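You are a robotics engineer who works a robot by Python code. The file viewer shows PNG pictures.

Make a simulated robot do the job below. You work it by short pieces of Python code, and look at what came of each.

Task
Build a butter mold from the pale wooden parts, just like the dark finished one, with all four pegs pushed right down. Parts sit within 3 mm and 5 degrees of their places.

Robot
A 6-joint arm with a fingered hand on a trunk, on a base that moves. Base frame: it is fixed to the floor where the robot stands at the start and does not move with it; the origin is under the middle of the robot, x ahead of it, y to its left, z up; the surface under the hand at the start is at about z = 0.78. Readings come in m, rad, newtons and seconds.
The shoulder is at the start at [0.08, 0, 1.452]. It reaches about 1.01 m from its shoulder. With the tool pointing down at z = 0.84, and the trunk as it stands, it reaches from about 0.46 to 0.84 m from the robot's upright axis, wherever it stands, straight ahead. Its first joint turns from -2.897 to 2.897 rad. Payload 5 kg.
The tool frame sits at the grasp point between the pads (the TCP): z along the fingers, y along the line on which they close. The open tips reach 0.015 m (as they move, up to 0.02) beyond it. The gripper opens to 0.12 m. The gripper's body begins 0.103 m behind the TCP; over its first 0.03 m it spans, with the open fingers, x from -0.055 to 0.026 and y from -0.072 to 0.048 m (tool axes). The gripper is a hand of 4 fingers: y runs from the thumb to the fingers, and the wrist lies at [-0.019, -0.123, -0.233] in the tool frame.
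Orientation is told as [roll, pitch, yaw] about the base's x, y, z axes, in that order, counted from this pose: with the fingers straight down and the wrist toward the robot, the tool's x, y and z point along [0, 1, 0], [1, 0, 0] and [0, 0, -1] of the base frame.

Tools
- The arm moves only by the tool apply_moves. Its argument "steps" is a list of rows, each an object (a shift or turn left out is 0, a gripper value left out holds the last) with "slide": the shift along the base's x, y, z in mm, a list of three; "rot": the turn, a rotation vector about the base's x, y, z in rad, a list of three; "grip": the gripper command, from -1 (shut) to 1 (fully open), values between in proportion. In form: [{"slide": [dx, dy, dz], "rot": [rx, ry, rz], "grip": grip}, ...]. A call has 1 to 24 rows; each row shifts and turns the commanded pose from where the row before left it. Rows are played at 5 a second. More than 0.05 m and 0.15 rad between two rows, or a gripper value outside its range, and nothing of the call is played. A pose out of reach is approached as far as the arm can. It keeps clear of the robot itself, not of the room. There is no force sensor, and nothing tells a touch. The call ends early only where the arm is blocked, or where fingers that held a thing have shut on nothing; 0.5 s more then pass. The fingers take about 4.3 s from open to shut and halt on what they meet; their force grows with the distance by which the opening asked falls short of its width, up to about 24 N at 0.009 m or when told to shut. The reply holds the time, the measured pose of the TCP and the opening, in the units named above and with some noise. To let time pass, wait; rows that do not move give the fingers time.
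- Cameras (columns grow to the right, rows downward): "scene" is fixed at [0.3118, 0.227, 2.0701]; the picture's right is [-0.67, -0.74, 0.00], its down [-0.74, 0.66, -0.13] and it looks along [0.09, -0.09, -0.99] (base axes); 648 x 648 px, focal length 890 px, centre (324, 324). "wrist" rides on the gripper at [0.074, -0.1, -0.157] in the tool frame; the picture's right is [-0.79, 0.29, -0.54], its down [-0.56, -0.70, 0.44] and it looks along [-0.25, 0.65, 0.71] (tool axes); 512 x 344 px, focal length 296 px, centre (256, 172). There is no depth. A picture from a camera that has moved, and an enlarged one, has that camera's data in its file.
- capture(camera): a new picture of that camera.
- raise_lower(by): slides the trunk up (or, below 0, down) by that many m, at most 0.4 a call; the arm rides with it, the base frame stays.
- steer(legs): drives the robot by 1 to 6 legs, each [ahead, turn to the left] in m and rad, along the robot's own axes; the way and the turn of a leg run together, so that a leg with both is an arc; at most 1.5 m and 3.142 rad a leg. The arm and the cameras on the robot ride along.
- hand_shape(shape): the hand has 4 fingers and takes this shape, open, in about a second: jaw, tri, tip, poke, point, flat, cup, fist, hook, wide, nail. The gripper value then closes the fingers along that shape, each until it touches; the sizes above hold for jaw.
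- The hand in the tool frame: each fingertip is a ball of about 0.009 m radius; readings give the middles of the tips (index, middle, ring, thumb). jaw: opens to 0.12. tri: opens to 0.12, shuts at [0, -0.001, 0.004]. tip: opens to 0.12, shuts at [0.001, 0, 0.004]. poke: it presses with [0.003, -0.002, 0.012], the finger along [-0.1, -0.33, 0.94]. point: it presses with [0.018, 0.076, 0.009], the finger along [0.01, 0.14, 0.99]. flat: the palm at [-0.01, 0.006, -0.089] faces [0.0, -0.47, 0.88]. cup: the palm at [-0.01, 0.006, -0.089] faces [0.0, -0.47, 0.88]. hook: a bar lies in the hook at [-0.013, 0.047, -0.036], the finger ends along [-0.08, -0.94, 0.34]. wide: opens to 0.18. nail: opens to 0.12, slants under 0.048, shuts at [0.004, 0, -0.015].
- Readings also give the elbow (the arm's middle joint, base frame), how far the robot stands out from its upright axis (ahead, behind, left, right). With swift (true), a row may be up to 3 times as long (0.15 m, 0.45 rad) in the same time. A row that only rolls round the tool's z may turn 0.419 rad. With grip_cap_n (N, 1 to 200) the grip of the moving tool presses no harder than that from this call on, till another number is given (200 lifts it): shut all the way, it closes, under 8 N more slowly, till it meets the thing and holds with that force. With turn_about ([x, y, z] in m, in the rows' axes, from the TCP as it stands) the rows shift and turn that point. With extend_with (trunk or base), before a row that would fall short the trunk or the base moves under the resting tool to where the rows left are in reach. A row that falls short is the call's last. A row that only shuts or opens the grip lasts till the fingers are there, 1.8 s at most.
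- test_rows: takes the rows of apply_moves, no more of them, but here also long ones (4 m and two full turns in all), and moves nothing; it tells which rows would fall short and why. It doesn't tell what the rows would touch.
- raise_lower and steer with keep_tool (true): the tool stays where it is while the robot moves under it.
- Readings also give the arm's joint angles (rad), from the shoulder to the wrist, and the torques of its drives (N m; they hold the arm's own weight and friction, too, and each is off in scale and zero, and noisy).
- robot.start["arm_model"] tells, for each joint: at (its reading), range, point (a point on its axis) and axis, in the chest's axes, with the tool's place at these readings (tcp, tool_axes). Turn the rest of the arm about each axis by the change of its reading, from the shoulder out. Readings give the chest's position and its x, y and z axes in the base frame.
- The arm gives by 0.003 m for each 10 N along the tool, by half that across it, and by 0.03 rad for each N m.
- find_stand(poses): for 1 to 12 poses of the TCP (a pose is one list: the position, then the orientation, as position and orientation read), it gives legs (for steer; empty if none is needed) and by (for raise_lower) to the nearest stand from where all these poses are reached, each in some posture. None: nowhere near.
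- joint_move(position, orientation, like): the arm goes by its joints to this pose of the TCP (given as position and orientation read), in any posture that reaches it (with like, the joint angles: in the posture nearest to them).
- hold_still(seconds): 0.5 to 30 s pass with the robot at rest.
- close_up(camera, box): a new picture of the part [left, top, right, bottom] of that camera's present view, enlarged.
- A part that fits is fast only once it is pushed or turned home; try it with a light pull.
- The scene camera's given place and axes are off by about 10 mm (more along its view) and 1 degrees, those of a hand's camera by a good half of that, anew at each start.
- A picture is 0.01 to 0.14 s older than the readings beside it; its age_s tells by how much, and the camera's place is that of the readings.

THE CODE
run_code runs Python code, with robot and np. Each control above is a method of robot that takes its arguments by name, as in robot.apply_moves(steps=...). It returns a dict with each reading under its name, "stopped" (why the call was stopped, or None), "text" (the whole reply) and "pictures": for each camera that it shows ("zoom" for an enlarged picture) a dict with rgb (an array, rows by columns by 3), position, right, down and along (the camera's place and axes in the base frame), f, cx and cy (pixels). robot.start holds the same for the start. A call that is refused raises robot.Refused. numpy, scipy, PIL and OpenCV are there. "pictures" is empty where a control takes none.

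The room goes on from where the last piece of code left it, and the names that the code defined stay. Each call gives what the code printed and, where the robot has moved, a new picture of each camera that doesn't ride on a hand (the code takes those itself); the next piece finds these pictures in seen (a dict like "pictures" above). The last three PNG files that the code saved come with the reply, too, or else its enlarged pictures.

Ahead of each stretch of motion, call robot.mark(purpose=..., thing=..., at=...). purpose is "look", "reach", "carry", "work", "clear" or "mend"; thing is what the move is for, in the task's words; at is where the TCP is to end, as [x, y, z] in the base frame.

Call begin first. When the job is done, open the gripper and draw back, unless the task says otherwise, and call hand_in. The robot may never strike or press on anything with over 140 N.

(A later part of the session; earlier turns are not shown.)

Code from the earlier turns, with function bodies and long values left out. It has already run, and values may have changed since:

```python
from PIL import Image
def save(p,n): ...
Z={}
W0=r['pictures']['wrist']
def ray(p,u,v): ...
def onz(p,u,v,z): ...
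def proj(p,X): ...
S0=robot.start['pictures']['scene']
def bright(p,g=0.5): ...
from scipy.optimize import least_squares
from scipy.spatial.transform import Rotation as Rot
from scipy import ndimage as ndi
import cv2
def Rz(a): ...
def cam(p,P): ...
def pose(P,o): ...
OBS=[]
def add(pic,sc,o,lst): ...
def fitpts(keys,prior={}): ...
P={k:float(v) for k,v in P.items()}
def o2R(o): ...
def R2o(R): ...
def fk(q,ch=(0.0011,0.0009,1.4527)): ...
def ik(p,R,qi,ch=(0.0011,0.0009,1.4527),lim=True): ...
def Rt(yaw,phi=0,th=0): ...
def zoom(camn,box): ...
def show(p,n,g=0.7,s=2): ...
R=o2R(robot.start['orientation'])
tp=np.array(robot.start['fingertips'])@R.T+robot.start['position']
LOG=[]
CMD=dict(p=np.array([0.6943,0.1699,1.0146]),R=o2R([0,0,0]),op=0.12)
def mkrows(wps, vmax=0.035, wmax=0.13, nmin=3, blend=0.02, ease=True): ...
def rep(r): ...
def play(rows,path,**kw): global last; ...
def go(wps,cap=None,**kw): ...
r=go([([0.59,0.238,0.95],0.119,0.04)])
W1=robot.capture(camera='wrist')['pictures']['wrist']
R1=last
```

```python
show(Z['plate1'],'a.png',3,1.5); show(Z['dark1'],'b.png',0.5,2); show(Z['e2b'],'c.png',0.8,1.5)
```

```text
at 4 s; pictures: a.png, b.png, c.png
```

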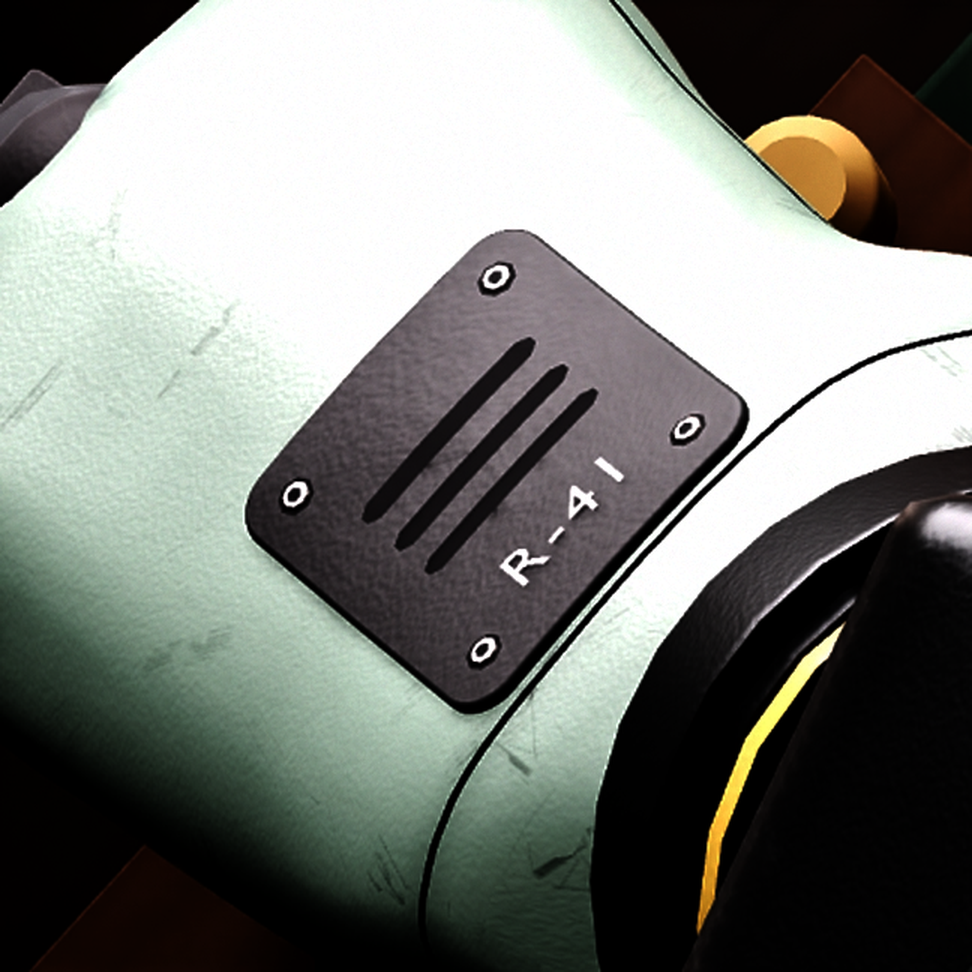

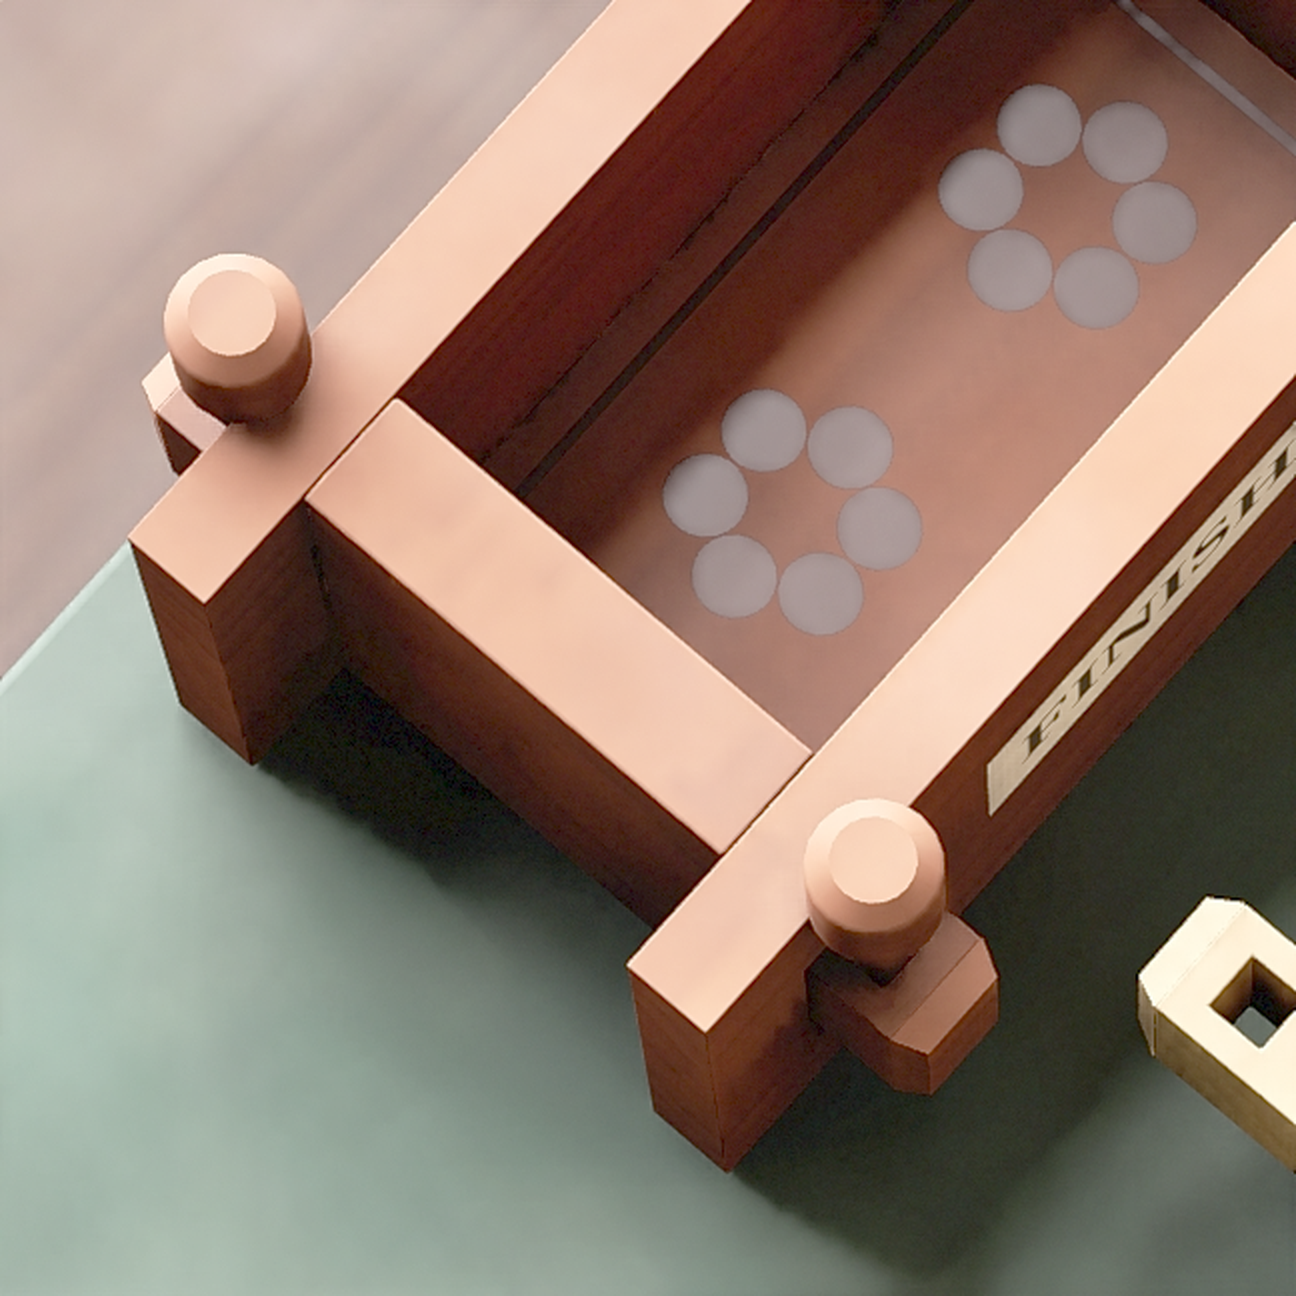

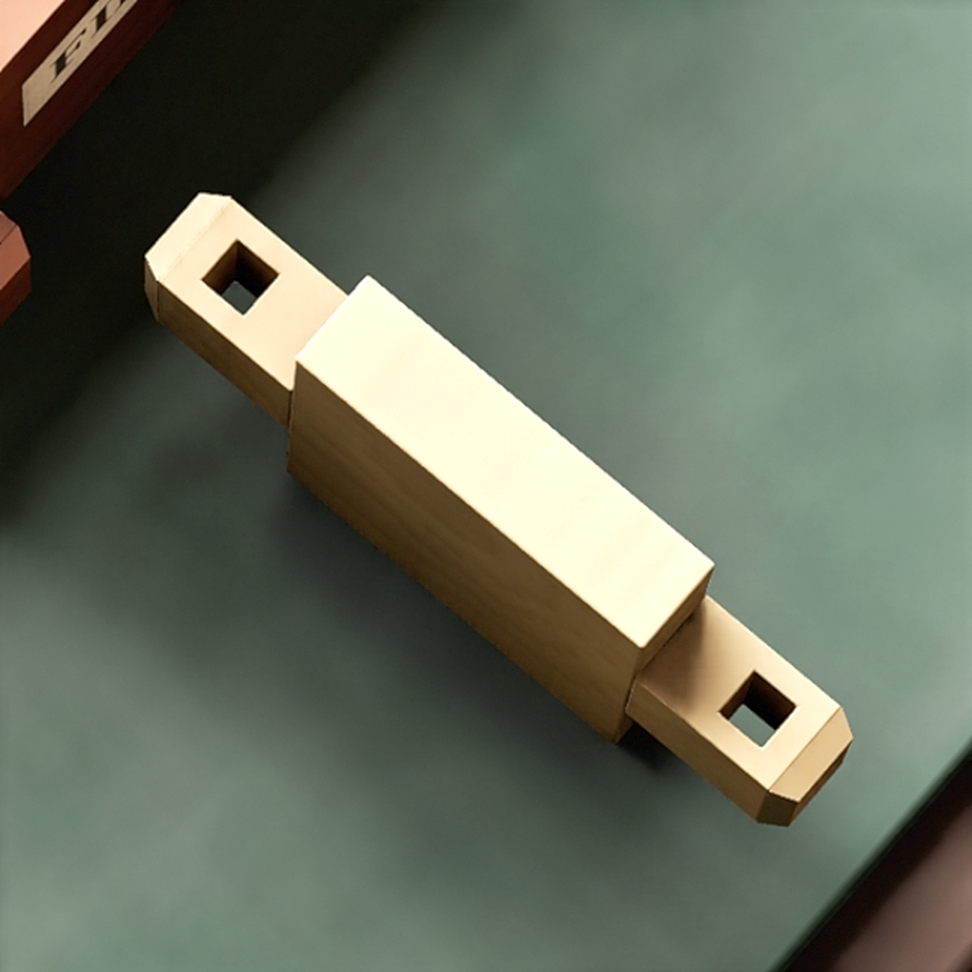

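```python
def camR(p):
    U,_,Vt=np.linalg.svd(np.stack([p['right'],p['down'],p['along']],1)); return U@Vt
ST={}  # stations: readings + wrist camera pose
def station(n,r,w): 
    ST[n]=dict(r={k:v for k,v in r.items() if k!='pictures'},w=w)
    for i in range(6): P.setdefault(f'd{n}_{i}',0.)
station(0,robot.start,W0); station(1,R1,W1)
def mount():
    Rs=[o2R(s['r']['orientation']).T@camR(s['w']) for s in ST.values()]
    MR=Rot.from_matrix(Rs).mean().as_matrix()
    ts=[(camR(s['w'])@MR.T).T@(s['w']['position']-np.array(s['r']['position'])) for s in ST.values()]
    return MR,np.mean(ts,0),np.array([Rot.from_matrix(R@MR.T).as_rotvec() for R in Rs]),np.array(ts)
MR,Mt,a,b=mount(); print(a,b)
for k in ('w0pegs','w0tips','plate0'): Z[k]['st']=0
for k in ('w1a','w1b','w1c','plate1'): Z[k]['st']=1
def tool(Q,n):
    s=ST[n]
    if 'Rc' not in s: s['Rc']=camR(s['w'])
    R=s['Rc']@MR.T; t=s['w']['position']-R@Mt
    d=np.array([Q[f'd{n}_{i}'] for i in range(6)])
    return cv2.Rodrigues(d[3:])[0]@R,t+d[:3]
def cam(p,Q):
    q=dict(f=p['f'],cx=p['cx'],cy=p['cy'])
    if p['position'][2]>1.9:
        if 'Rc' not in p: p['Rc']=camR(p)
        R=cv2.Rodrigues(np.array([Q['c3'],Q['c4'],Q['c5']]))[0]@p['Rc']
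        q['position']=p['position']+np.array([Q['c0'],Q['c1'],Q['c2']])
    else:
        Rt_,t=tool(Q,p['st'])
        q['position']=t+Rt_@(Mt+np.array([Q['w0'],Q['w1'],Q['w2']]))
        R=Rt_@cv2.Rodrigues(np.array([Q['w3'],Q['w4'],Q['w5']]))[0]@MR
    q['right'],q['down'],q['along']=R.T
    return q
def pose(Q,o):
    if o=='W': return np.eye(3),np.zeros(3)
    if not isinstance(o,str): return tool(Q,o)
    R=cv2.Rodrigues(np.array([0,0,Q[o+'a']]))[0]@cv2.Rodrigues(np.array([Q.get(o+'rx',0.),Q.get(o+'ry',0.),0.]))[0]
    return R,np.array([Q[o+'x'],Q[o+'y'],Q['z0']+Q.get(o+'z',0)])
P.update(hdx=.635,hdy=.24,hda=.118,HW=.024,HL=.14,HH=.035,PH=.07,pAx=.628,pAy=.295,pBx=.632,pBy=.26,pCx=.636,pCy=.22,pDx=.64,pDy=.185,rt=.009)
for i,(x,y) in enumerate([(-.025,.0),(.0,.0),(0,-.02),(-.025,-.02)]): P.update({f'k{i}x':x,f'k{i}y':y,f'k{i}z':-.135+y/2})
pe=lambda n:f'p{n}x,p{n}y,z0+PH'
add(Z['pegz'],2,'W',[(pe('A'),(226,1014)),(pe('B'),(485,729)),(pe('C'),(743,446)),(pe('D'),(999,164))])
add(Z['w0pegs'],2,'W',[(pe('B'),(271,412)),(pe('C'),(588,509)),(pe('D'),(873,598))])
add(Z['w1b'],2.5,'W',[(pe('A'),(357,173)),(pe('B'),(626,338)),(pe('C'),(873,492))])
add(Z['pegz'],2,'hd',[('HW/2,HL/2,HH',(90,1108)),('-HW/2,HL/2,HH',(282,1273)),('-HW/2,-HL/2,HH',(1253,205)),('HW/2,-HL/2,HH',(1063,37))])
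add(Z['w1b'],2.5,'hd',[('HW/2,HL/2,HH',(208,127)),('-HW/2,HL/2,HH',(98,285))]); add(Z['w0pegs'],2,'hd',[('HW/2,-HL/2,HH',(958,544))])
add(Z['w1a'],2.5,'e1',[('W/2,E/2,H',(246,177)),('W/2,-E/2,H',(406,272)),('W/2,-E/2,0',(378,536)),('W/2,-tw/2,tz0',(392,446)),('W/2+tl-ch,-tw/2,tz0',(550,288)),('W/2+tl-ch,tw/2,tz1',(428,104)),('W/2+tl-ch,-tw/2,tz1',(572,193)),
('W/2+tl,tw/2-cs,tz1-cs',(475,98)),('W/2+tl,-tw/2+cs,tz1-cs',(578,163)),('hx+hs/2,hs/2,tz1',(433,155)),('hx-hs/2,hs/2,tz1',(378,206)),('hx-hs/2,-hs/2,tz1',(451,251)),('hx+hs/2,-hs/2,tz1',(506,199))])
add(Z['w1a'],2.5,'s1',[('T/2,L/2,H',(749,564)),('-T/2,L/2,H',(668,662)),('-T/2,M+mw/2,mz1',(792,807))])
add(Z['w1c'],2.5,'s1',[('-T/2,M-mw/2,mz1',(66,49)),('-T/2,M-mw/2,mz0',(17,106)),('-T/2,-M+mw/2,mz0',(857,553)),('-T/2,-M-mw/2,mz0',(969,615)),('-T/2,-L/2,0',(975,685))])
add(Z['w1c'],2.5,'b',[('BW/2,-BL/2,BH',(159,648)),('BW/2+tg,-TL/2,gz1',(157,597))])
def addplate(pic,sc,uv): add(pic,sc,pic['st'],[(f'k{i}x,k{i}y,k{i}z',u) for i,u in enumerate(uv) if u is not None])
addplate(Z['plate0'],1.5,[(472,337),(235,538),(396,690),(637,485)]); addplate(Z['plate1'],1.5,[(496,277),(295,494),(483,651),(686,428)])
SIL=[(Z['w1b'],0,np.array([(836,195),(842,230),(870,263),(900,278),(935,281),(965,270)])/2.5),
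(Z['w1b'],1,np.array([(1014,310),(1030,368),(1060,395),(1105,407),(1150,394),(1185,360)])/2.5),
(Z['w1c'],3,np.array([(851,380),(857,320),(872,268),(905,226),(950,201)])/2.5),
(Z['w0tips'],0,np.array([(140,300),(124,350),(135,395),(170,432),(220,444),(265,435)])/2),
(Z['w0tips'],1,np.array([(305,480),(315,530),(350,566),(395,577),(440,566)])/2)]
def priors():
    pr={f'c{i}':(0,[.007,.007,.015,.012,.012,.012][i]) for i in range(6)}
    pr.update({f'w{i}':(0,[.004,.004,.004,.007,.007,.007][i]) for i in range(6)})
    for n in ST: pr.update({f'd{n}_{i}':(0,.00015 if i<3 else .0006) for i in range(6)})
    pr['rt']=(.009,.0005)
    return pr
def res_pts(Q):
    r=[];C={};O={}
    for pic,o,e,uv,_ in OBS:
        if id(pic) not in C: C[id(pic)]=cam(pic,Q)
        if o not in O: O[o]=pose(Q,o)
        R,t=O[o]; r+=list((proj(C[id(pic)],R@np.array(eval(e,{},Q))+t)-uv)*min(1,5000/pic['f'])/0.6)
    for pic,i,uv in SIL:
        c=cam(pic,Q); R,t=tool(Q,pic['st']); X=R@np.array(ST[pic['st']]['r']['fingertips'][i])+t
        for u in uv:
            o,d=ray(c,*u); d=d/np.linalg.norm(d); r.append((np.linalg.norm(np.cross(X-o,d))-Q['rt'])/0.0008)
    return np.array(r)
def solve(keys,resf,pr=None,show_=None,nfev=40):
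    pr={k:v for k,v in (pr or {}).items() if k in keys}
    def f(x):
        Q=dict(P); Q.update(zip(keys,x))
        return np.r_[resf(Q),[(Q[k]-m)/s for k,(m,s) in pr.items()]]
    s=least_squares(f,[P[k] for k in keys],x_scale=0.001,loss='soft_l1',f_scale=1.5,max_nfev=nfev)
    P.update(zip(keys,map(float,s.x))); sd=np.sqrt(np.diag(np.linalg.pinv(s.jac.T@s.jac)))
    if show_!=False: print('n',len(s.fun),'rms %.2f'%np.std(s.fun),' '.join(f'{k}={P[k]*1000:.1f}({d*1000:.1f})' for k,d in zip(keys,sd) if show_ is None or show_(k)))
    return s
keys=[k for k in P if k!='gz0']
s=solve(keys,res_pts,priors()); print(res_pts(P)[-28:])
```

```text
[[-0.     -0.0001 -0.001 ]
 [ 0.      0.0001  0.001 ]] [[ 0.0748 -0.1014 -0.1562]
 [ 0.0746 -0.1001 -0.1575]]
n 307 rms 0.75 z0=795.6(1.7) L=173.9(0.4) T=11.8(0.1) H=69.1(0.4) M=62.6(0.1) mw=16.9(0.1) mz0=26.0(0.4) mz1=49.8(0.4) W=63.1(0.2) E=15.5(0.1) tl=28.8(0.1) ch=4.1(0.1) cs=1.9(0.1) tw=15.7(0.1) tz0=26.3(0.4) tz1=49.9(0.3) hx=47.8(0.1) hs=7.9(0.1) BL=108.5(0.3) BW=63.2(0.2) BH=16.8(0.9) tg=5.0(0.1) gz1=12.9(1.0) TL=105.0(0.3) s1x=581.8(1.2) s1y=244.5(0.6) s1a=128.3(2.1) s2x=403.4(1.2) s2y=195.5(0.6) s2a=126.6(2.2) e1x=547.1(1.4) e1y=376.3(0.6) e1a=123.5(2.1) e2x=480.4(1.1) e2y=10.5(0.8) e2a=138.9(2.2) bx=494.3(1.3) by=296.2(0.6) ba=220.1(2.2) c0=1.0(1.9) c1=4.9(1.4) c2=-28.7(2.4) c3=7.7(1.0) c4=4.7(1.3) c5=9.7(2.0) w0=-5.0(0.7) w1=6.3(1.2) w2=-2.0(1.6) w3=12.4(2.3) w4=-9.7(1.5) w5=-4.7(2.1) d0_0=0.0(0.2) d0_1=0.0(0.1) d0_2=0.0(0.1) d0_3=0.1(0.5) d0_4=-0.0(0.6) d0_5=-0.2(0.6) d1_0=-0.0(0.2) d1_1=-0.0(0.2) d1_2=-0.0(0.1) d1_3=-0.2(0.5) d1_4=0.0(0.6) d1_5=0.1(0.6) hdx=631.6(1.3) hdy=234.9(0.6) hda=128.0(2.4) HW=27.6(0.2) HL=154.0(0.4) HH=34.4(0.8) PH=71.2(0.5) pAx=623.6(1.3) pAy=293.9(0.6) pBx=628.7(1.3) pBy=254.6(0.6) pCx=633.8(1.2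) pCy=215.4(0.6) pDx=638.9(1.2) pDy=176.1(0.6) rt=9.4(0.3) k0x=-26.9(0.7) k0y=-4.5(1.3) k0z=-138.4(2.7) k1x=-3.0(0.7) k1y=-4.4(1.3) k1z=-137.7(2.7) k2x=-3.0(0.7) k2y=-29.3(1.3) k2z=-156.1(2.8) k3x=-27.0(0.7) k3y=-28.9(1.3) k3z=-155.6(2.8)
[-0.2759  0.1671  0.0555 -0.0282 -0.1762 -0.6141  0.2723  0.7062  0.6736  0.4502 -0.0827 -0.4434  1.4047  0.602   0.7293  0.6664  0.4192 -1.1416
 -0.6266 -0.2915 -0.009  -0.0737  0.189  -1.9393 -1.0001 -0.0994  0.4004  0.7877]
at 4 s; pictures: none, as the robot has not moved
```

```python
p=robot.capture(camera='wrist')['pictures']['wrist']; print(p['position'],p['right'],p['along'],p['age_s'])
r=robot.hold_still(seconds=0.5); print(r['text'])
p=robot.capture(camera='wrist')['pictures']['wrist']; print(p['position'],p['right'],p['along'],p['age_s'])
z=zoom('wrist',[0,135,160,242]); z2=zoom('scene',[138,207,210,279])
g=lambda p:cv2.cvtColor(p['rgb'],cv2.COLOR_RGB2GRAY).astype('float32')
print(cv2.phaseCorrelate(g(z),g(Z['w1a'])),cv2.phaseCorrelate(g(z2),g(Z['plate1'])),z['f'],z2['f'],z2['position'])
```

```text
[0.4802 0.2994 1.1067] [ 0.3768 -0.7516  0.5414] [ 0.6808 -0.1716 -0.7121] 0.07
t: 4.5
position: [0.589, 0.2373, 0.9491]
orientation: [0.001, -0.003, 0.119]
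opening: 0.0398
shape: tri
fingertips: [[0.0106, 0.0295, 0.0053], [-0.011, 0.0294, 0.0048], [-0.0326, -0.0076, -0.0661], [0.0002, -0.0302, 0.0025]]
joint angles: [-0.482, 0.201, 0.0, 1.845, -0.218, -1.433, 0.326]
joint torques: [-0.51, 17.25, -0.07, 9.36, -0.68, 1.47, 0.07]
elbow: [0.1848, 0.0545, 1.0622]
trunk travel left (down, up): [-0.731, 0.109]
robot x, y, heading: [0.0017, -0.0018, -0.001]
stands out: [0.665, 0.296, 0.338, 0.338]
chest position: [0.001, 0.0009, 1.4527]
chest axes: [[1.0, 0.0, 0.0], [0.0, 1.0, -0.0001], [0.0, 0.0001, 1.0]]
[0.4806 0.2994 1.1066] [ 0.3772 -0.7518  0.5409] [ 0.6801 -0.1716 -0.7127] 0.082
((0.1614616689774664, -0.1224964736337597), 1.0060539854897392) ((2.0781288426214815, 3.201995560890907), 0.9814984031320254) 947.3 8011.6 [0.3118 0.227  2.0701]
at 4 s; pictures: scene, 041_zoom.png, 042_zoom.png
```

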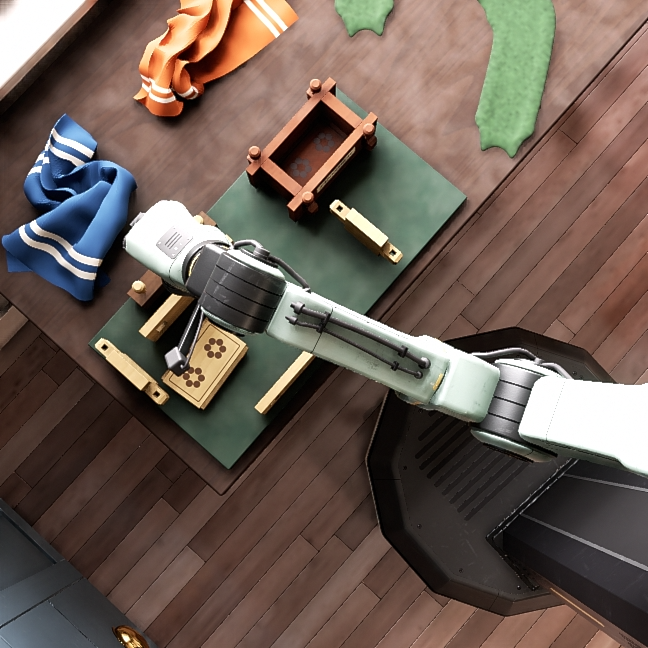

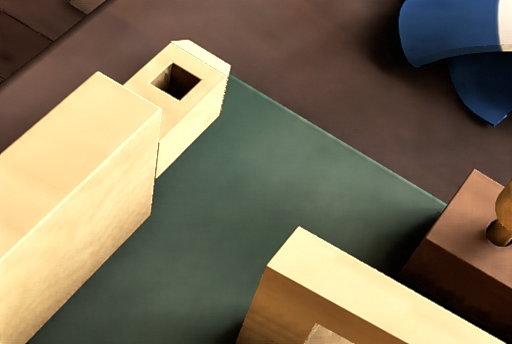

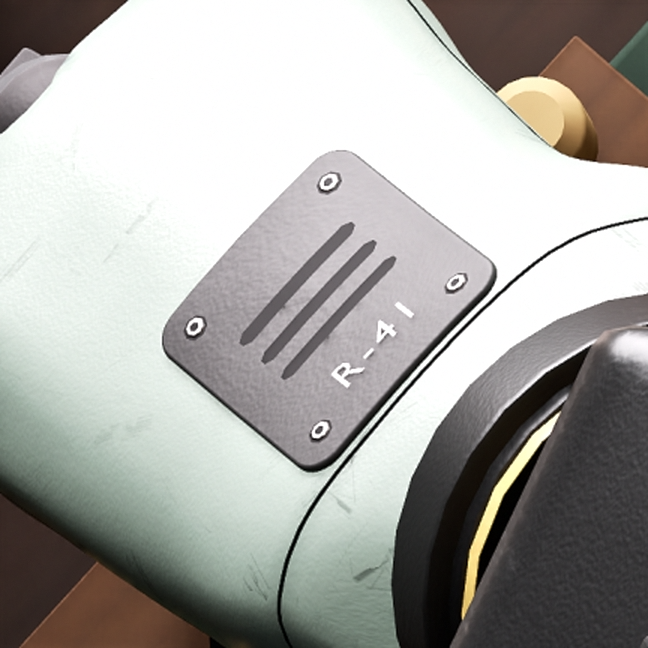

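```python
Mt=np.array([0.0743,-0.1003,-0.1569])
def priors():
    pr={f'c{i}':(0,[.007,.007,.015,.012,.012,.012][i]) for i in range(6)}
    pr.update({f'w{i}':(0,[.004,.004,.004,.007,.007,.007][i]) for i in range(6)})
    for n,s in ST.items():
        R=camR(s['w'])@MR.T; t=s['w']['position']-R@Mt
        d=np.r_[np.array(s['r']['position'])-t,Rot.from_matrix(o2R(s['r']['orientation'])@R.T).as_rotvec()]; s['dr']=d
        pr.update({f'd{n}_{i}':(d[i]*WR,SP if i<3 else SR) for i in range(6)})
    pr['rt']=(.009,.0005)
    return pr
WR,SP,SR=0.5,.0004,.001
s=solve(keys,res_pts,priors(),lambda k:k in('z0','L','H','s1x','s1y','s1a') or k[0] in 'cw')
r=go([([0.583,0.2445,0.895],0.127,0.024)],vmax=0.02)
def snap(n,r=None):
    w=robot.capture(camera='wrist')['pictures']['wrist']; w['st']=n; station(n,r or last,w)
    R,t=tool(P,n); k=R@np.array([-.015,-.017,-.146])+t; u=proj(cam(S0,P),k)
    Z[f'plate{n}']=zoom('scene',[u[0]-36,u[1]-36,u[0]+36,u[1]+36]); Z[f'plate{n}']['st']=n
    print('tool by camera',t,R2o(R))
    return w
w=snap(2); show(w,'a.png',0.9); show(Z['plate2'],'b.png',3,1.5); print(last['fingertips'])
```

```text
n 307 rms 0.74 z0=793.1(2.2) L=174.9(0.8) H=69.5(0.5) ch=4.1(0.1) cs=1.9(0.1) s1x=582.0(1.3) s1y=244.1(0.7) s1a=132.4(3.6) c0=-0.4(2.1) c1=3.3(1.8) c2=-23.8(4.4) c3=7.7(1.0) c4=4.6(1.3) c5=13.8(3.6) w0=-5.2(0.8) w1=5.9(1.2) w2=-1.7(1.6) w3=12.2(2.4) w4=-9.8(1.6) w5=-8.3(3.6)
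t 5.9 stopped None pos [0.5829, 0.2433, 0.8933] ori [0.0, -0.001, 0.126] open 0.0259 | cmd [0.583  0.2445 0.895 ] [0.    0.    0.127]
tool by camera [0.583  0.2438 0.8936] [ 0.0001 -0.0007  0.1269]
[[0.0106, 0.0213, 0.0048], [-0.0108, 0.0229, 0.0044], [-0.0326, -0.0076, -0.0661], [-0.0005, -0.0197, 0.0028]]
at 6 s; pictures: scene, a.png, b.png
```

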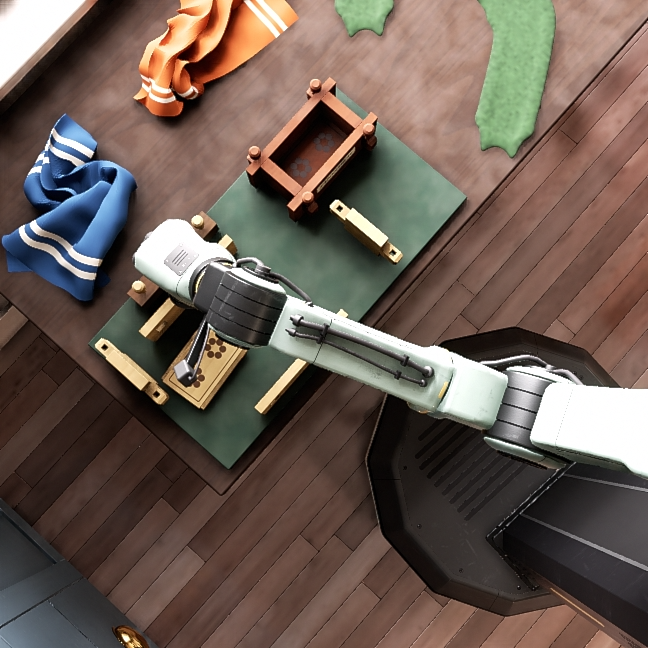

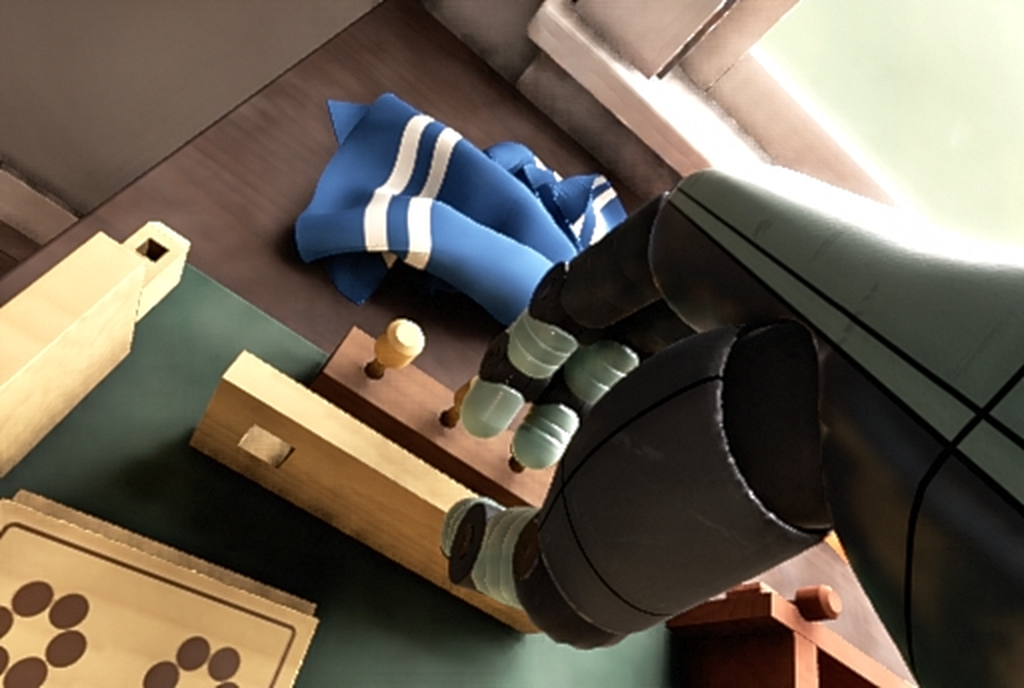

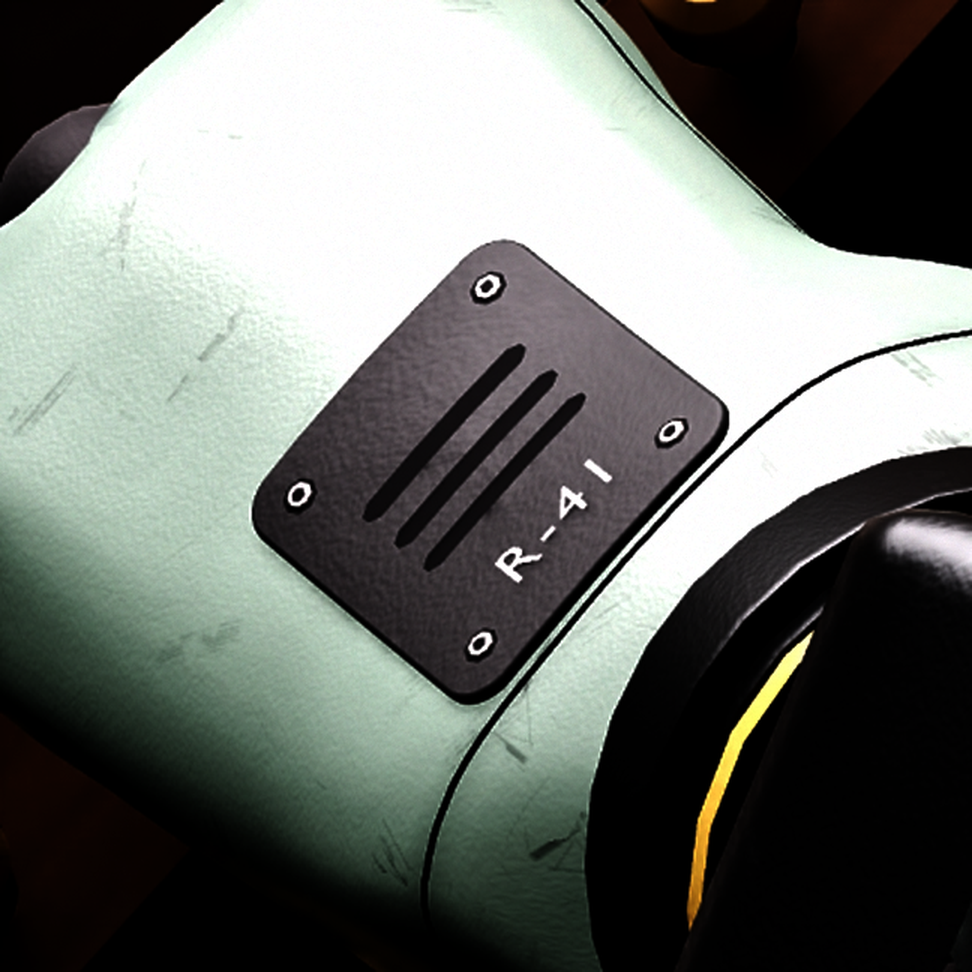

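```python
addplate(Z['plate2'],1.5,[(487.5,287),(300,494),(480,643),(671,431)])
EX,EY,EZ=np.eye(3)
def boxedges(lo,hi):
    out=[];I=np.eye(3)
    for a in range(3):
        b,c=(a+1)%3,(a+2)%3
        for sb in (0,1):
            for sc in (0,1):
                A=[0,0,0];A[a]=lo[a];A[b]=(lo,hi)[sb][b];A[c]=(lo,hi)[sc][c];B=list(A);B[a]=hi[a]
                out.append((A,B,I[b]*(2*sb-1),I[c]*(2*sc-1)))
    return out
def loop(pts,n1,n2=None): return [(pts[i],pts[(i+1)%len(pts)],n1,n1 if n2 is None else n2[i]) for i in range(len(pts))]
DIMS='L T H M mw mz0 mz1 W E tl ch cs tw tz0 tz1 hx hs BL BW BH tg gz0 gz1 TL HW HL HH'.split()
_gc={}
def geom(ty,Q):
    key=(ty,)+tuple(Q[k] for k in DIMS)
    if key in _gc: return _gc[key]
    L,T,H,M,mw,mz0,mz1,W,E,tl,ch,cs,tw,tz0,tz1,hx,hs,BL,BW,BH,tg,gz0,gz1,TL,HW,HL,HH=key[1:]
    if ty=='s':
        bx=[([-T/2,-L/2,0],[T/2,L/2,H])]; ed=boxedges(*bx[0])
        for sx in(1,-1):
            for m in (M,-M): ed+=loop([[sx*T/2,m-mw/2,mz0],[sx*T/2,m+mw/2,mz0],[sx*T/2,m+mw/2,mz1],[sx*T/2,m-mw/2,mz1]],EX*sx)
    elif ty=='e':
        a=W/2+tl-ch;b=W/2+tl
        bx=[([-W/2,-E/2,0],[W/2,E/2,H]),([-a,-tw/2,tz0],[a,tw/2,tz1]),([-b,-tw/2+cs,tz0+cs],[b,tw/2-cs,tz1-cs])]; ed=boxedges(*bx[0])
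        for s in (1,-1):
            for sy in (1,-1):
                for z,nz in((tz0,-1),(tz1,1)): ed.append(([s*W/2,sy*tw/2,z],[s*a,sy*tw/2,z],EY*sy,EZ*nz))
            ed+=loop([[s*b,-tw/2+cs,tz0+cs],[s*b,tw/2-cs,tz0+cs],[s*b,tw/2-cs,tz1-cs],[s*b,-tw/2+cs,tz1-cs]],EX*s,[EX*s*.45+.9*n for n in(-EZ,EY,EZ,-EY)])
            ed+=loop([[s*hx-hs/2,-hs/2,tz1],[s*hx+hs/2,-hs/2,tz1],[s*hx+hs/2,hs/2,tz1],[s*hx-hs/2,hs/2,tz1]],EZ)
    elif ty=='b':
        bx=[([-BW/2,-BL/2,0],[BW/2,BL/2,BH]),([-BW/2-tg,-TL/2,gz0],[BW/2+tg,TL/2,gz1])]; ed=boxedges(*bx[0])+boxedges(*bx[1])
    elif ty=='h':
        bx=[([-HW/2,-HL/2,0],[HW/2,HL/2,HH])]; ed=[e for e in boxedges(*bx[0]) if e[0][2]>0]
    if len(_gc)>500:_gc.clear()
    _gc[key]=(np.array(ed,float),np.array(bx,float)); return _gc[key]
def occl(X,o,objs):
    hid=np.zeros(len(X),bool)
    for ob in objs:
        R,t=pose(P,ob); A=(X-t)@R; D=(o-X)@R
        for lo,hi in geom(ob[0],P)[1]:
            t1=(lo+2e-4-A)/D;t2=(hi-2e-4-A)/D
            hid|=(np.minimum(t1,t2).max(1)<np.maximum(t1,t2).min(1))&(np.maximum(t1,t2).min(1)>0)
    return hid
def vis(pic,objs,step=8):
    c=cam(pic,P);h,w=pic['rgb'].shape[:2];out=[]
    for ob in objs:
        R,t=pose(P,ob)
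        for i,(A,B,n1,n2) in enumerate(geom(ob[0],P)[0]):
            A=R@A+t;B=R@B+t;v=c['position']-A
            if max(v@R@n1,v@R@n2)<=0: continue
            if min((A-c['position'])@c['along'],(B-c['position'])@c['along'])<0.02: continue
            a,b=proj(c,A),proj(c,B);l=np.linalg.norm(b-a);n=min(int(l/step),600)
            if n<1: continue
            X=A+np.outer((np.arange(n)+.5)/n,B-A);uv=proj(c,X)
            ok=(uv[:,0]>3)&(uv[:,0]<w-3)&(uv[:,1]>3)&(uv[:,1]<h-3)&~occl(X,c['position'],objs)
            if ok.any(): out.append((ob,i,uv[ok],(b-a)/l))
    return out
def findedges(pic,objs,rad=6,only=None,step=10):
    if 'sm' not in pic: pic['sm']=cv2.GaussianBlur(pic['rgb'].astype('float32'),(0,0),0.7)
    im=pic['sm'];V=vis(pic,objs,step);res={}
    for ob,i,uv,d in V:
        if only and ob not in only: continue
        n=np.array([-d[1],d[0]]); lim=np.full((len(uv),2),float(rad))
        for ob2,i2,uv2,d2 in V:
            if (ob2,i2)==(ob,i) or abs(d2@d)<0.9: continue
            df=uv2[None]-uv[:,None]; near=np.abs(df@d)<step*0.8; dn=df@n
            lim[:,1]=np.minimum(lim[:,1],np.where(near&(dn>=0),dn/2,99).min(1)); lim[:,0]=np.minimum(lim[:,0],np.where(near&(dn<0),-dn/2,99).min(1))
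        ss=np.arange(-rad-4,rad+4.01,0.5); ts=np.array([-3,-1,1,3.])
        G=uv[:,None,None]+ss[None,:,None,None]*n+ts[None,None,:,None]*d-0.5
        pr=np.stack([ndi.map_coordinates(im[...,k],[G[...,1],G[...,0]],order=1,mode='nearest') for k in range(3)],-1)
        tg_=np.linalg.norm(pr[:,:,2:].mean(2)-pr[:,:,:2].mean(2),axis=-1)/4
        pr=pr.mean(2); g=np.linalg.norm(np.gradient(pr,0.5,axis=1),axis=-1); pts=[]
        for j in range(len(uv)):
            if lim[j].min()<1.6: continue
            m=(ss>=-lim[j,0])&(ss<=lim[j,1]); k=np.argmax(np.where(m,g[j],0))
            if g[j,k]<6 or g[j,k]<g[j,k-1] or g[j,k]<g[j,k+1] or tg_[j,k]>0.2*g[j,k]: continue
            if ob[0]!='h':
                hsv=cv2.cvtColor(pr[j,[k-5,k+5]][None].astype('float32')/255,cv2.COLOR_RGB2HSV)[0]
                if not np.any((hsv[:,0]>22)&(hsv[:,0]<64)&(hsv[:,1]>.08)&(hsv[:,2]>.2)): continue
            s=ss[k]+0.25*(g[j,k-1]-g[j,k+1])/(g[j,k-1]-2*g[j,k]+g[j,k+1]-1e-9)
            pts.append(uv[j]+s*n)
        if pts:
            e=res.setdefault(ob,([],[],[])); e[0].extend([i]*len(pts)); e[1].extend(pts); e[2].extend([min(1,np.sqrt(4/len(pts)))]*len(pts))
    return [(pic,ob,np.array(e[0]),np.array(e[1]),np.array(e[2])) for ob,e in res.items()]
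def res_edges(Q,EO,raw=False):
    r=[];C={};O={}
    for pic,ob,idx,uv,wt in EO:
        if id(pic) not in C: C[id(pic)]=cam(pic,Q)
        if ob not in O: O[ob]=pose(Q,ob)
        R,t=O[ob]; ab=proj(C[id(pic)],geom(ob[0],Q)[0][idx,:2]@R.T+t); d=ab[:,1]-ab[:,0]; d/=np.linalg.norm(d,axis=1)[:,None]; e=uv-ab[:,0]
        x=(d[:,0]*e[:,1]-d[:,1]*e[:,0])*min(1,5000/pic['f'])
        r.append(x if raw else x*wt/0.5)
    return r if raw else (np.concatenate(r) if r else np.zeros(0))
def prune(EO,th):
    return [(p,o,i[np.abs(x)<th],u[np.abs(x)<th],w[np.abs(x)<th]) for (p,o,i,u,w),x in zip(EO,res_edges(P,EO,True)) if (np.abs(x)<th).any()]
def overlay(pic,objs,n,EO=(),s=2,g=0.8):
    im=np.array(bright(pic,g).resize((int(pic['rgb'].shape[1]*s),int(pic['rgb'].shape[0]*s)),Image.LANCZOS))
    for ob,i,uv,d in vis(pic,objs,4):
        for u in uv: cv2.circle(im,(int(u[0]*s),int(u[1]*s)),1,(0,80,255),-1)
    for p,o,i,uv,w in EO:
        if p is pic:
            for u in uv: cv2.circle(im,(int(u[0]*s),int(u[1]*s)),2,(255,0,0),-1)
    if n: Image.fromarray(im).save(n)
    return im
def wz(n,box):
    p=zoom('wrist',box); p['st']=n; return p
Z['w2a']=wz(2,[0,100,200,234]); Z['w2b']=wz(2,[0,210,200,344]); Z['w2c']=wz(2,[130,180,330,314])
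OBJ=['s1','s2','e1','e2','b','hd']
for rad in (12,4):
    E2=sum([findedges(Z[k],OBJ,rad) for k in('w2a','w2b','w2c')],[])
    solve([f'd2_{i}' for i in range(6)],lambda Q:res_edges(Q,E2),{k:(m,s*5) for k,(m,s) in priors().items()})
for k,n in zip(('w2a','w2b','w2c'),'abc'): overlay(Z[k],OBJ,n+'.png',E2,2.5)
```

```text
n 497 rms 1.16 d2_0=0.1(0.1) d2_1=0.1(0.1) d2_2=0.3(0.1) d2_3=2.5(0.8) d2_4=0.1(0.7) d2_5=0.7(0.5)
n 503 rms 0.62 d2_0=0.1(0.1) d2_1=0.1(0.1) d2_2=0.3(0.1) d2_3=2.6(0.8) d2_4=0.3(0.7) d2_5=0.5(0.5)
at 6 s; pictures: a.png, b.png, c.png
```

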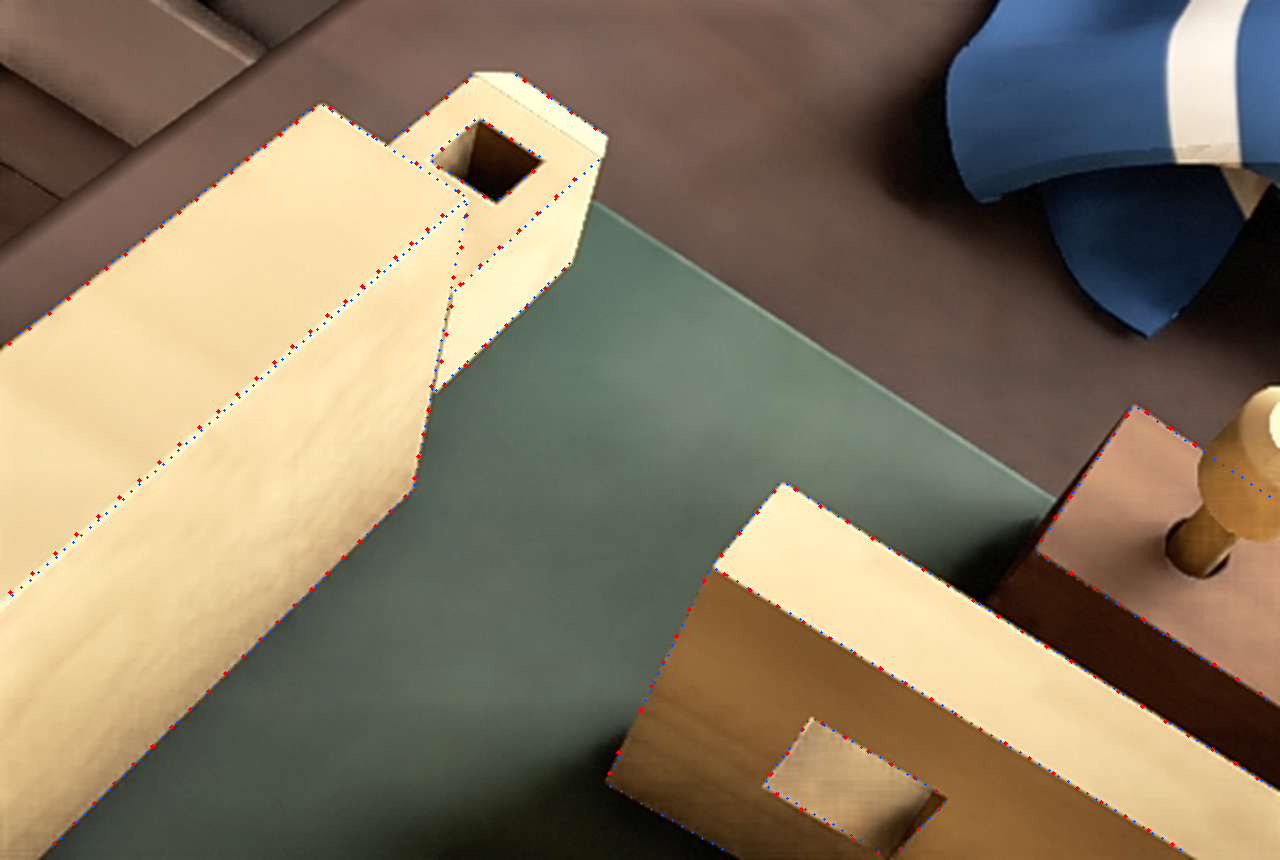

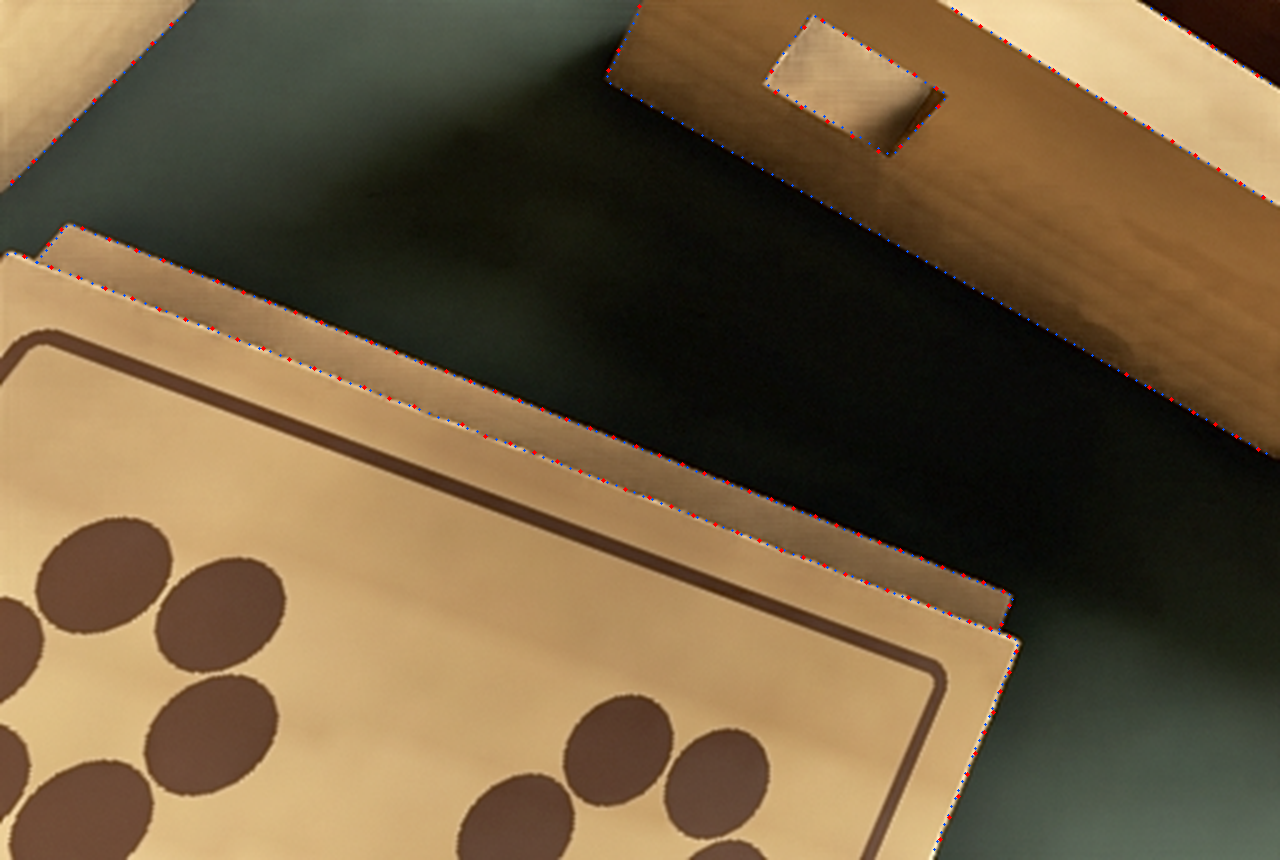

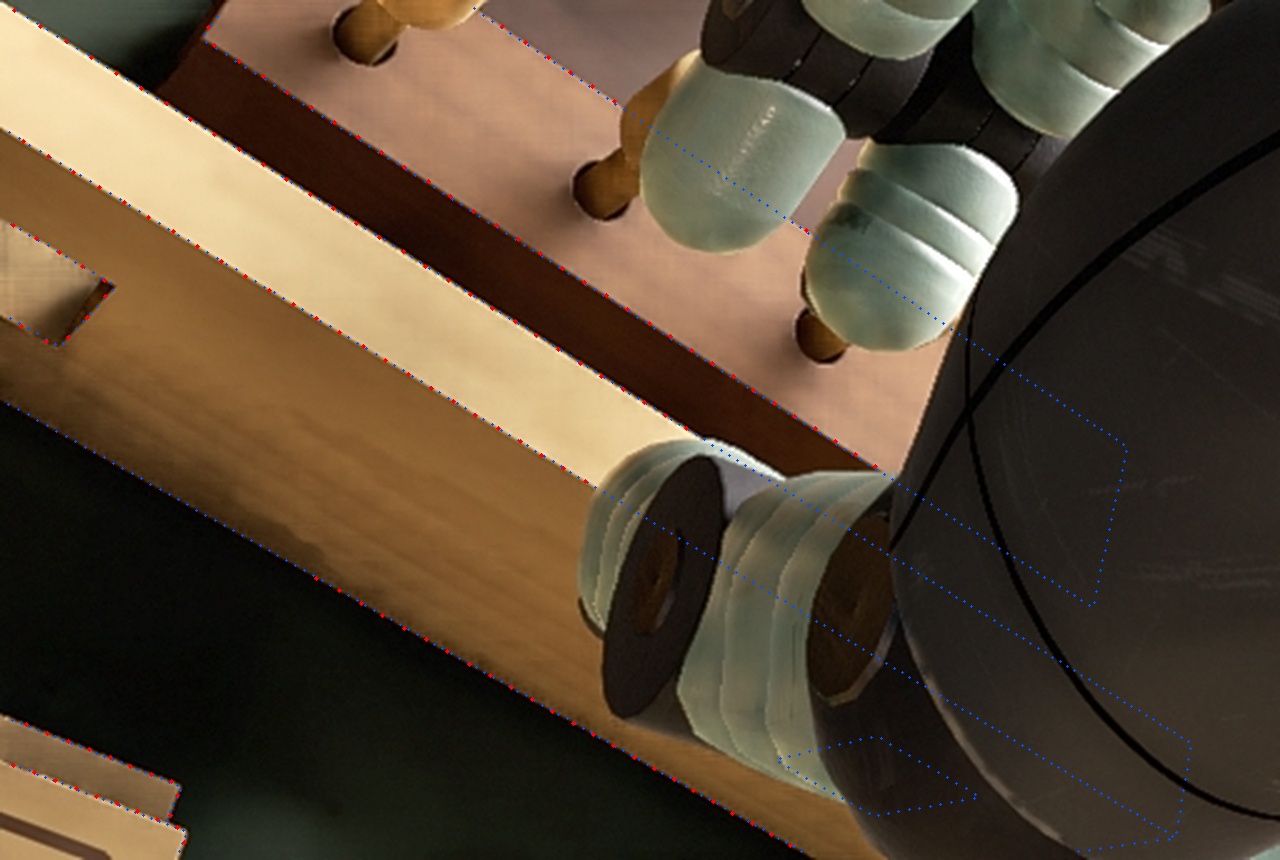

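```python
import time
SIL+=[(Z['w2c'],0,np.array([(640,180),(648,212),(680,244),(720,253),(760,242)])/2.5),(Z['w2c'],1,np.array([(805,270),(812,305),(848,341),(892,351),(935,340)])/2.5),(Z['w2c'],3,np.array([(578,570),(583,520),(597,488),(625,457),(665,441)])/2.5)]
EO=E2+sum([findedges(Z[k],OBJ,4) for k in('w1a','w1b','w1c','w0pegs','pegs','side2','s1z','basez','e1z','e2b','pegz')],[])
EO=prune(EO,1.5)
def glob(fixed=(),sh=None):
    t=time.time(); keys=[k for k in P if k not in fixed]
    pr=priors(); pr.update(XP)
    for k in keys: pr.setdefault(k,(P[k],0.05))
    solve(keys,lambda Q:np.r_[res_pts(Q),res_edges(Q,EO)],pr,sh,nfev=15); print('sec',time.time()-t)
XP={'gz0':(.005,.001)}
glob()
for n in ST: print(n,ST[n]['dr']*1000)
R,t=tool(P,2); print('side top centre in tool',R.T@(pose(P,'s1')[1]+[0,0,P['H']]-t))
```

```text
n 3581 rms 0.39 z0=789.6(1.9) L=175.5(0.6) T=12.0(0.1) H=69.8(0.3) M=63.2(0.2) mw=17.0(0.1) mz0=25.8(0.2) mz1=50.4(0.2) W=63.6(0.2) E=15.6(0.1) tl=29.1(0.1) ch=4.1(0.1) cs=1.9(0.0) tw=15.8(0.1) tz0=26.0(0.2) tz1=50.1(0.2) hx=48.2(0.2) hs=8.0(0.0) BL=109.6(0.4) BW=63.6(0.2) BH=18.0(0.3) tg=5.2(0.0) gz0=7.4(0.6) gz1=13.1(0.3) TL=106.0(0.4) s1x=584.0(1.1) s1y=243.0(0.6) s1a=133.8(3.3) s2x=404.3(1.1) s2y=192.6(0.9) s2a=131.6(3.3) e1x=548.5(1.2) e1y=375.7(0.7) e1a=128.2(3.3) e2x=482.8(1.1) e2y=6.5(1.2) e2a=143.3(3.3) bx=495.4(1.1) by=294.6(0.7) ba=225.5(3.3) c0=0.8(1.3) c1=0.7(1.3) c2=-24.0(3.7) c3=8.7(0.5) c4=4.6(0.6) c5=14.5(3.3) w0=-6.2(0.6) w1=7.4(1.0) w2=0.8(1.4) w3=11.5(1.1) w4=-9.7(0.8) w5=-9.1(3.3) d0_0=0.8(0.4) d0_1=-0.2(0.4) d0_2=0.3(0.4) d0_3=-0.1(0.7) d0_4=0.1(0.9) d0_5=-0.9(0.8) d1_0=-0.4(0.3) d1_1=-0.5(0.3) d1_2=-0.6(0.3) d1_3=-0.5(0.6) d1_4=-0.5(0.7) d1_5=0.1(0.7) hdx=634.1(1.1) hdy=233.5(0.6) hda=133.6(3.3) HW=27.7(0.1) HL=155.4(0.6) HH=35.8(0.2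) PH=72.0(0.5) pAx=625.8(1.2) pAy=293.0(0.6) pBx=631.2(1.1) pBy=253.4(0.6) pCx=636.5(1.1) pCy=213.9(0.6) pDx=641.7(1.1) pDy=174.2(0.7) rt=9.7(0.3) k0x=-29.3(0.7) k0y=-1.4(1.2) k0z=-135.3(2.9) k1x=-5.2(0.6) k1y=-1.4(1.2) k1z=-134.5(2.9) k2x=-5.4(0.6) k2y=-26.3(1.2) k2z=-152.5(3.0) k3x=-29.5(0.7) k3y=-26.0(1.1) k3z=-152.6(3.0) d2_0=-0.0(0.3) d2_1=0.0(0.3) d2_2=0.3(0.4) d2_3=0.5(0.7) d2_4=0.3(0.8) d2_5=0.2(0.7)
sec 4.132532358169556
0 [ 1.083  -0.4758  0.6889  0.1403  0.0088 -0.9767]
1 [-0.1956 -0.3607 -0.6157 -0.142  -0.0268  0.9762]
2 [-0.1    -0.5153 -0.2623 -0.0472 -0.3229 -0.8695]
side top centre in tool [-0.001   0.0009  0.0344]
at 6 s; pictures: none, as the robot has not moved
```

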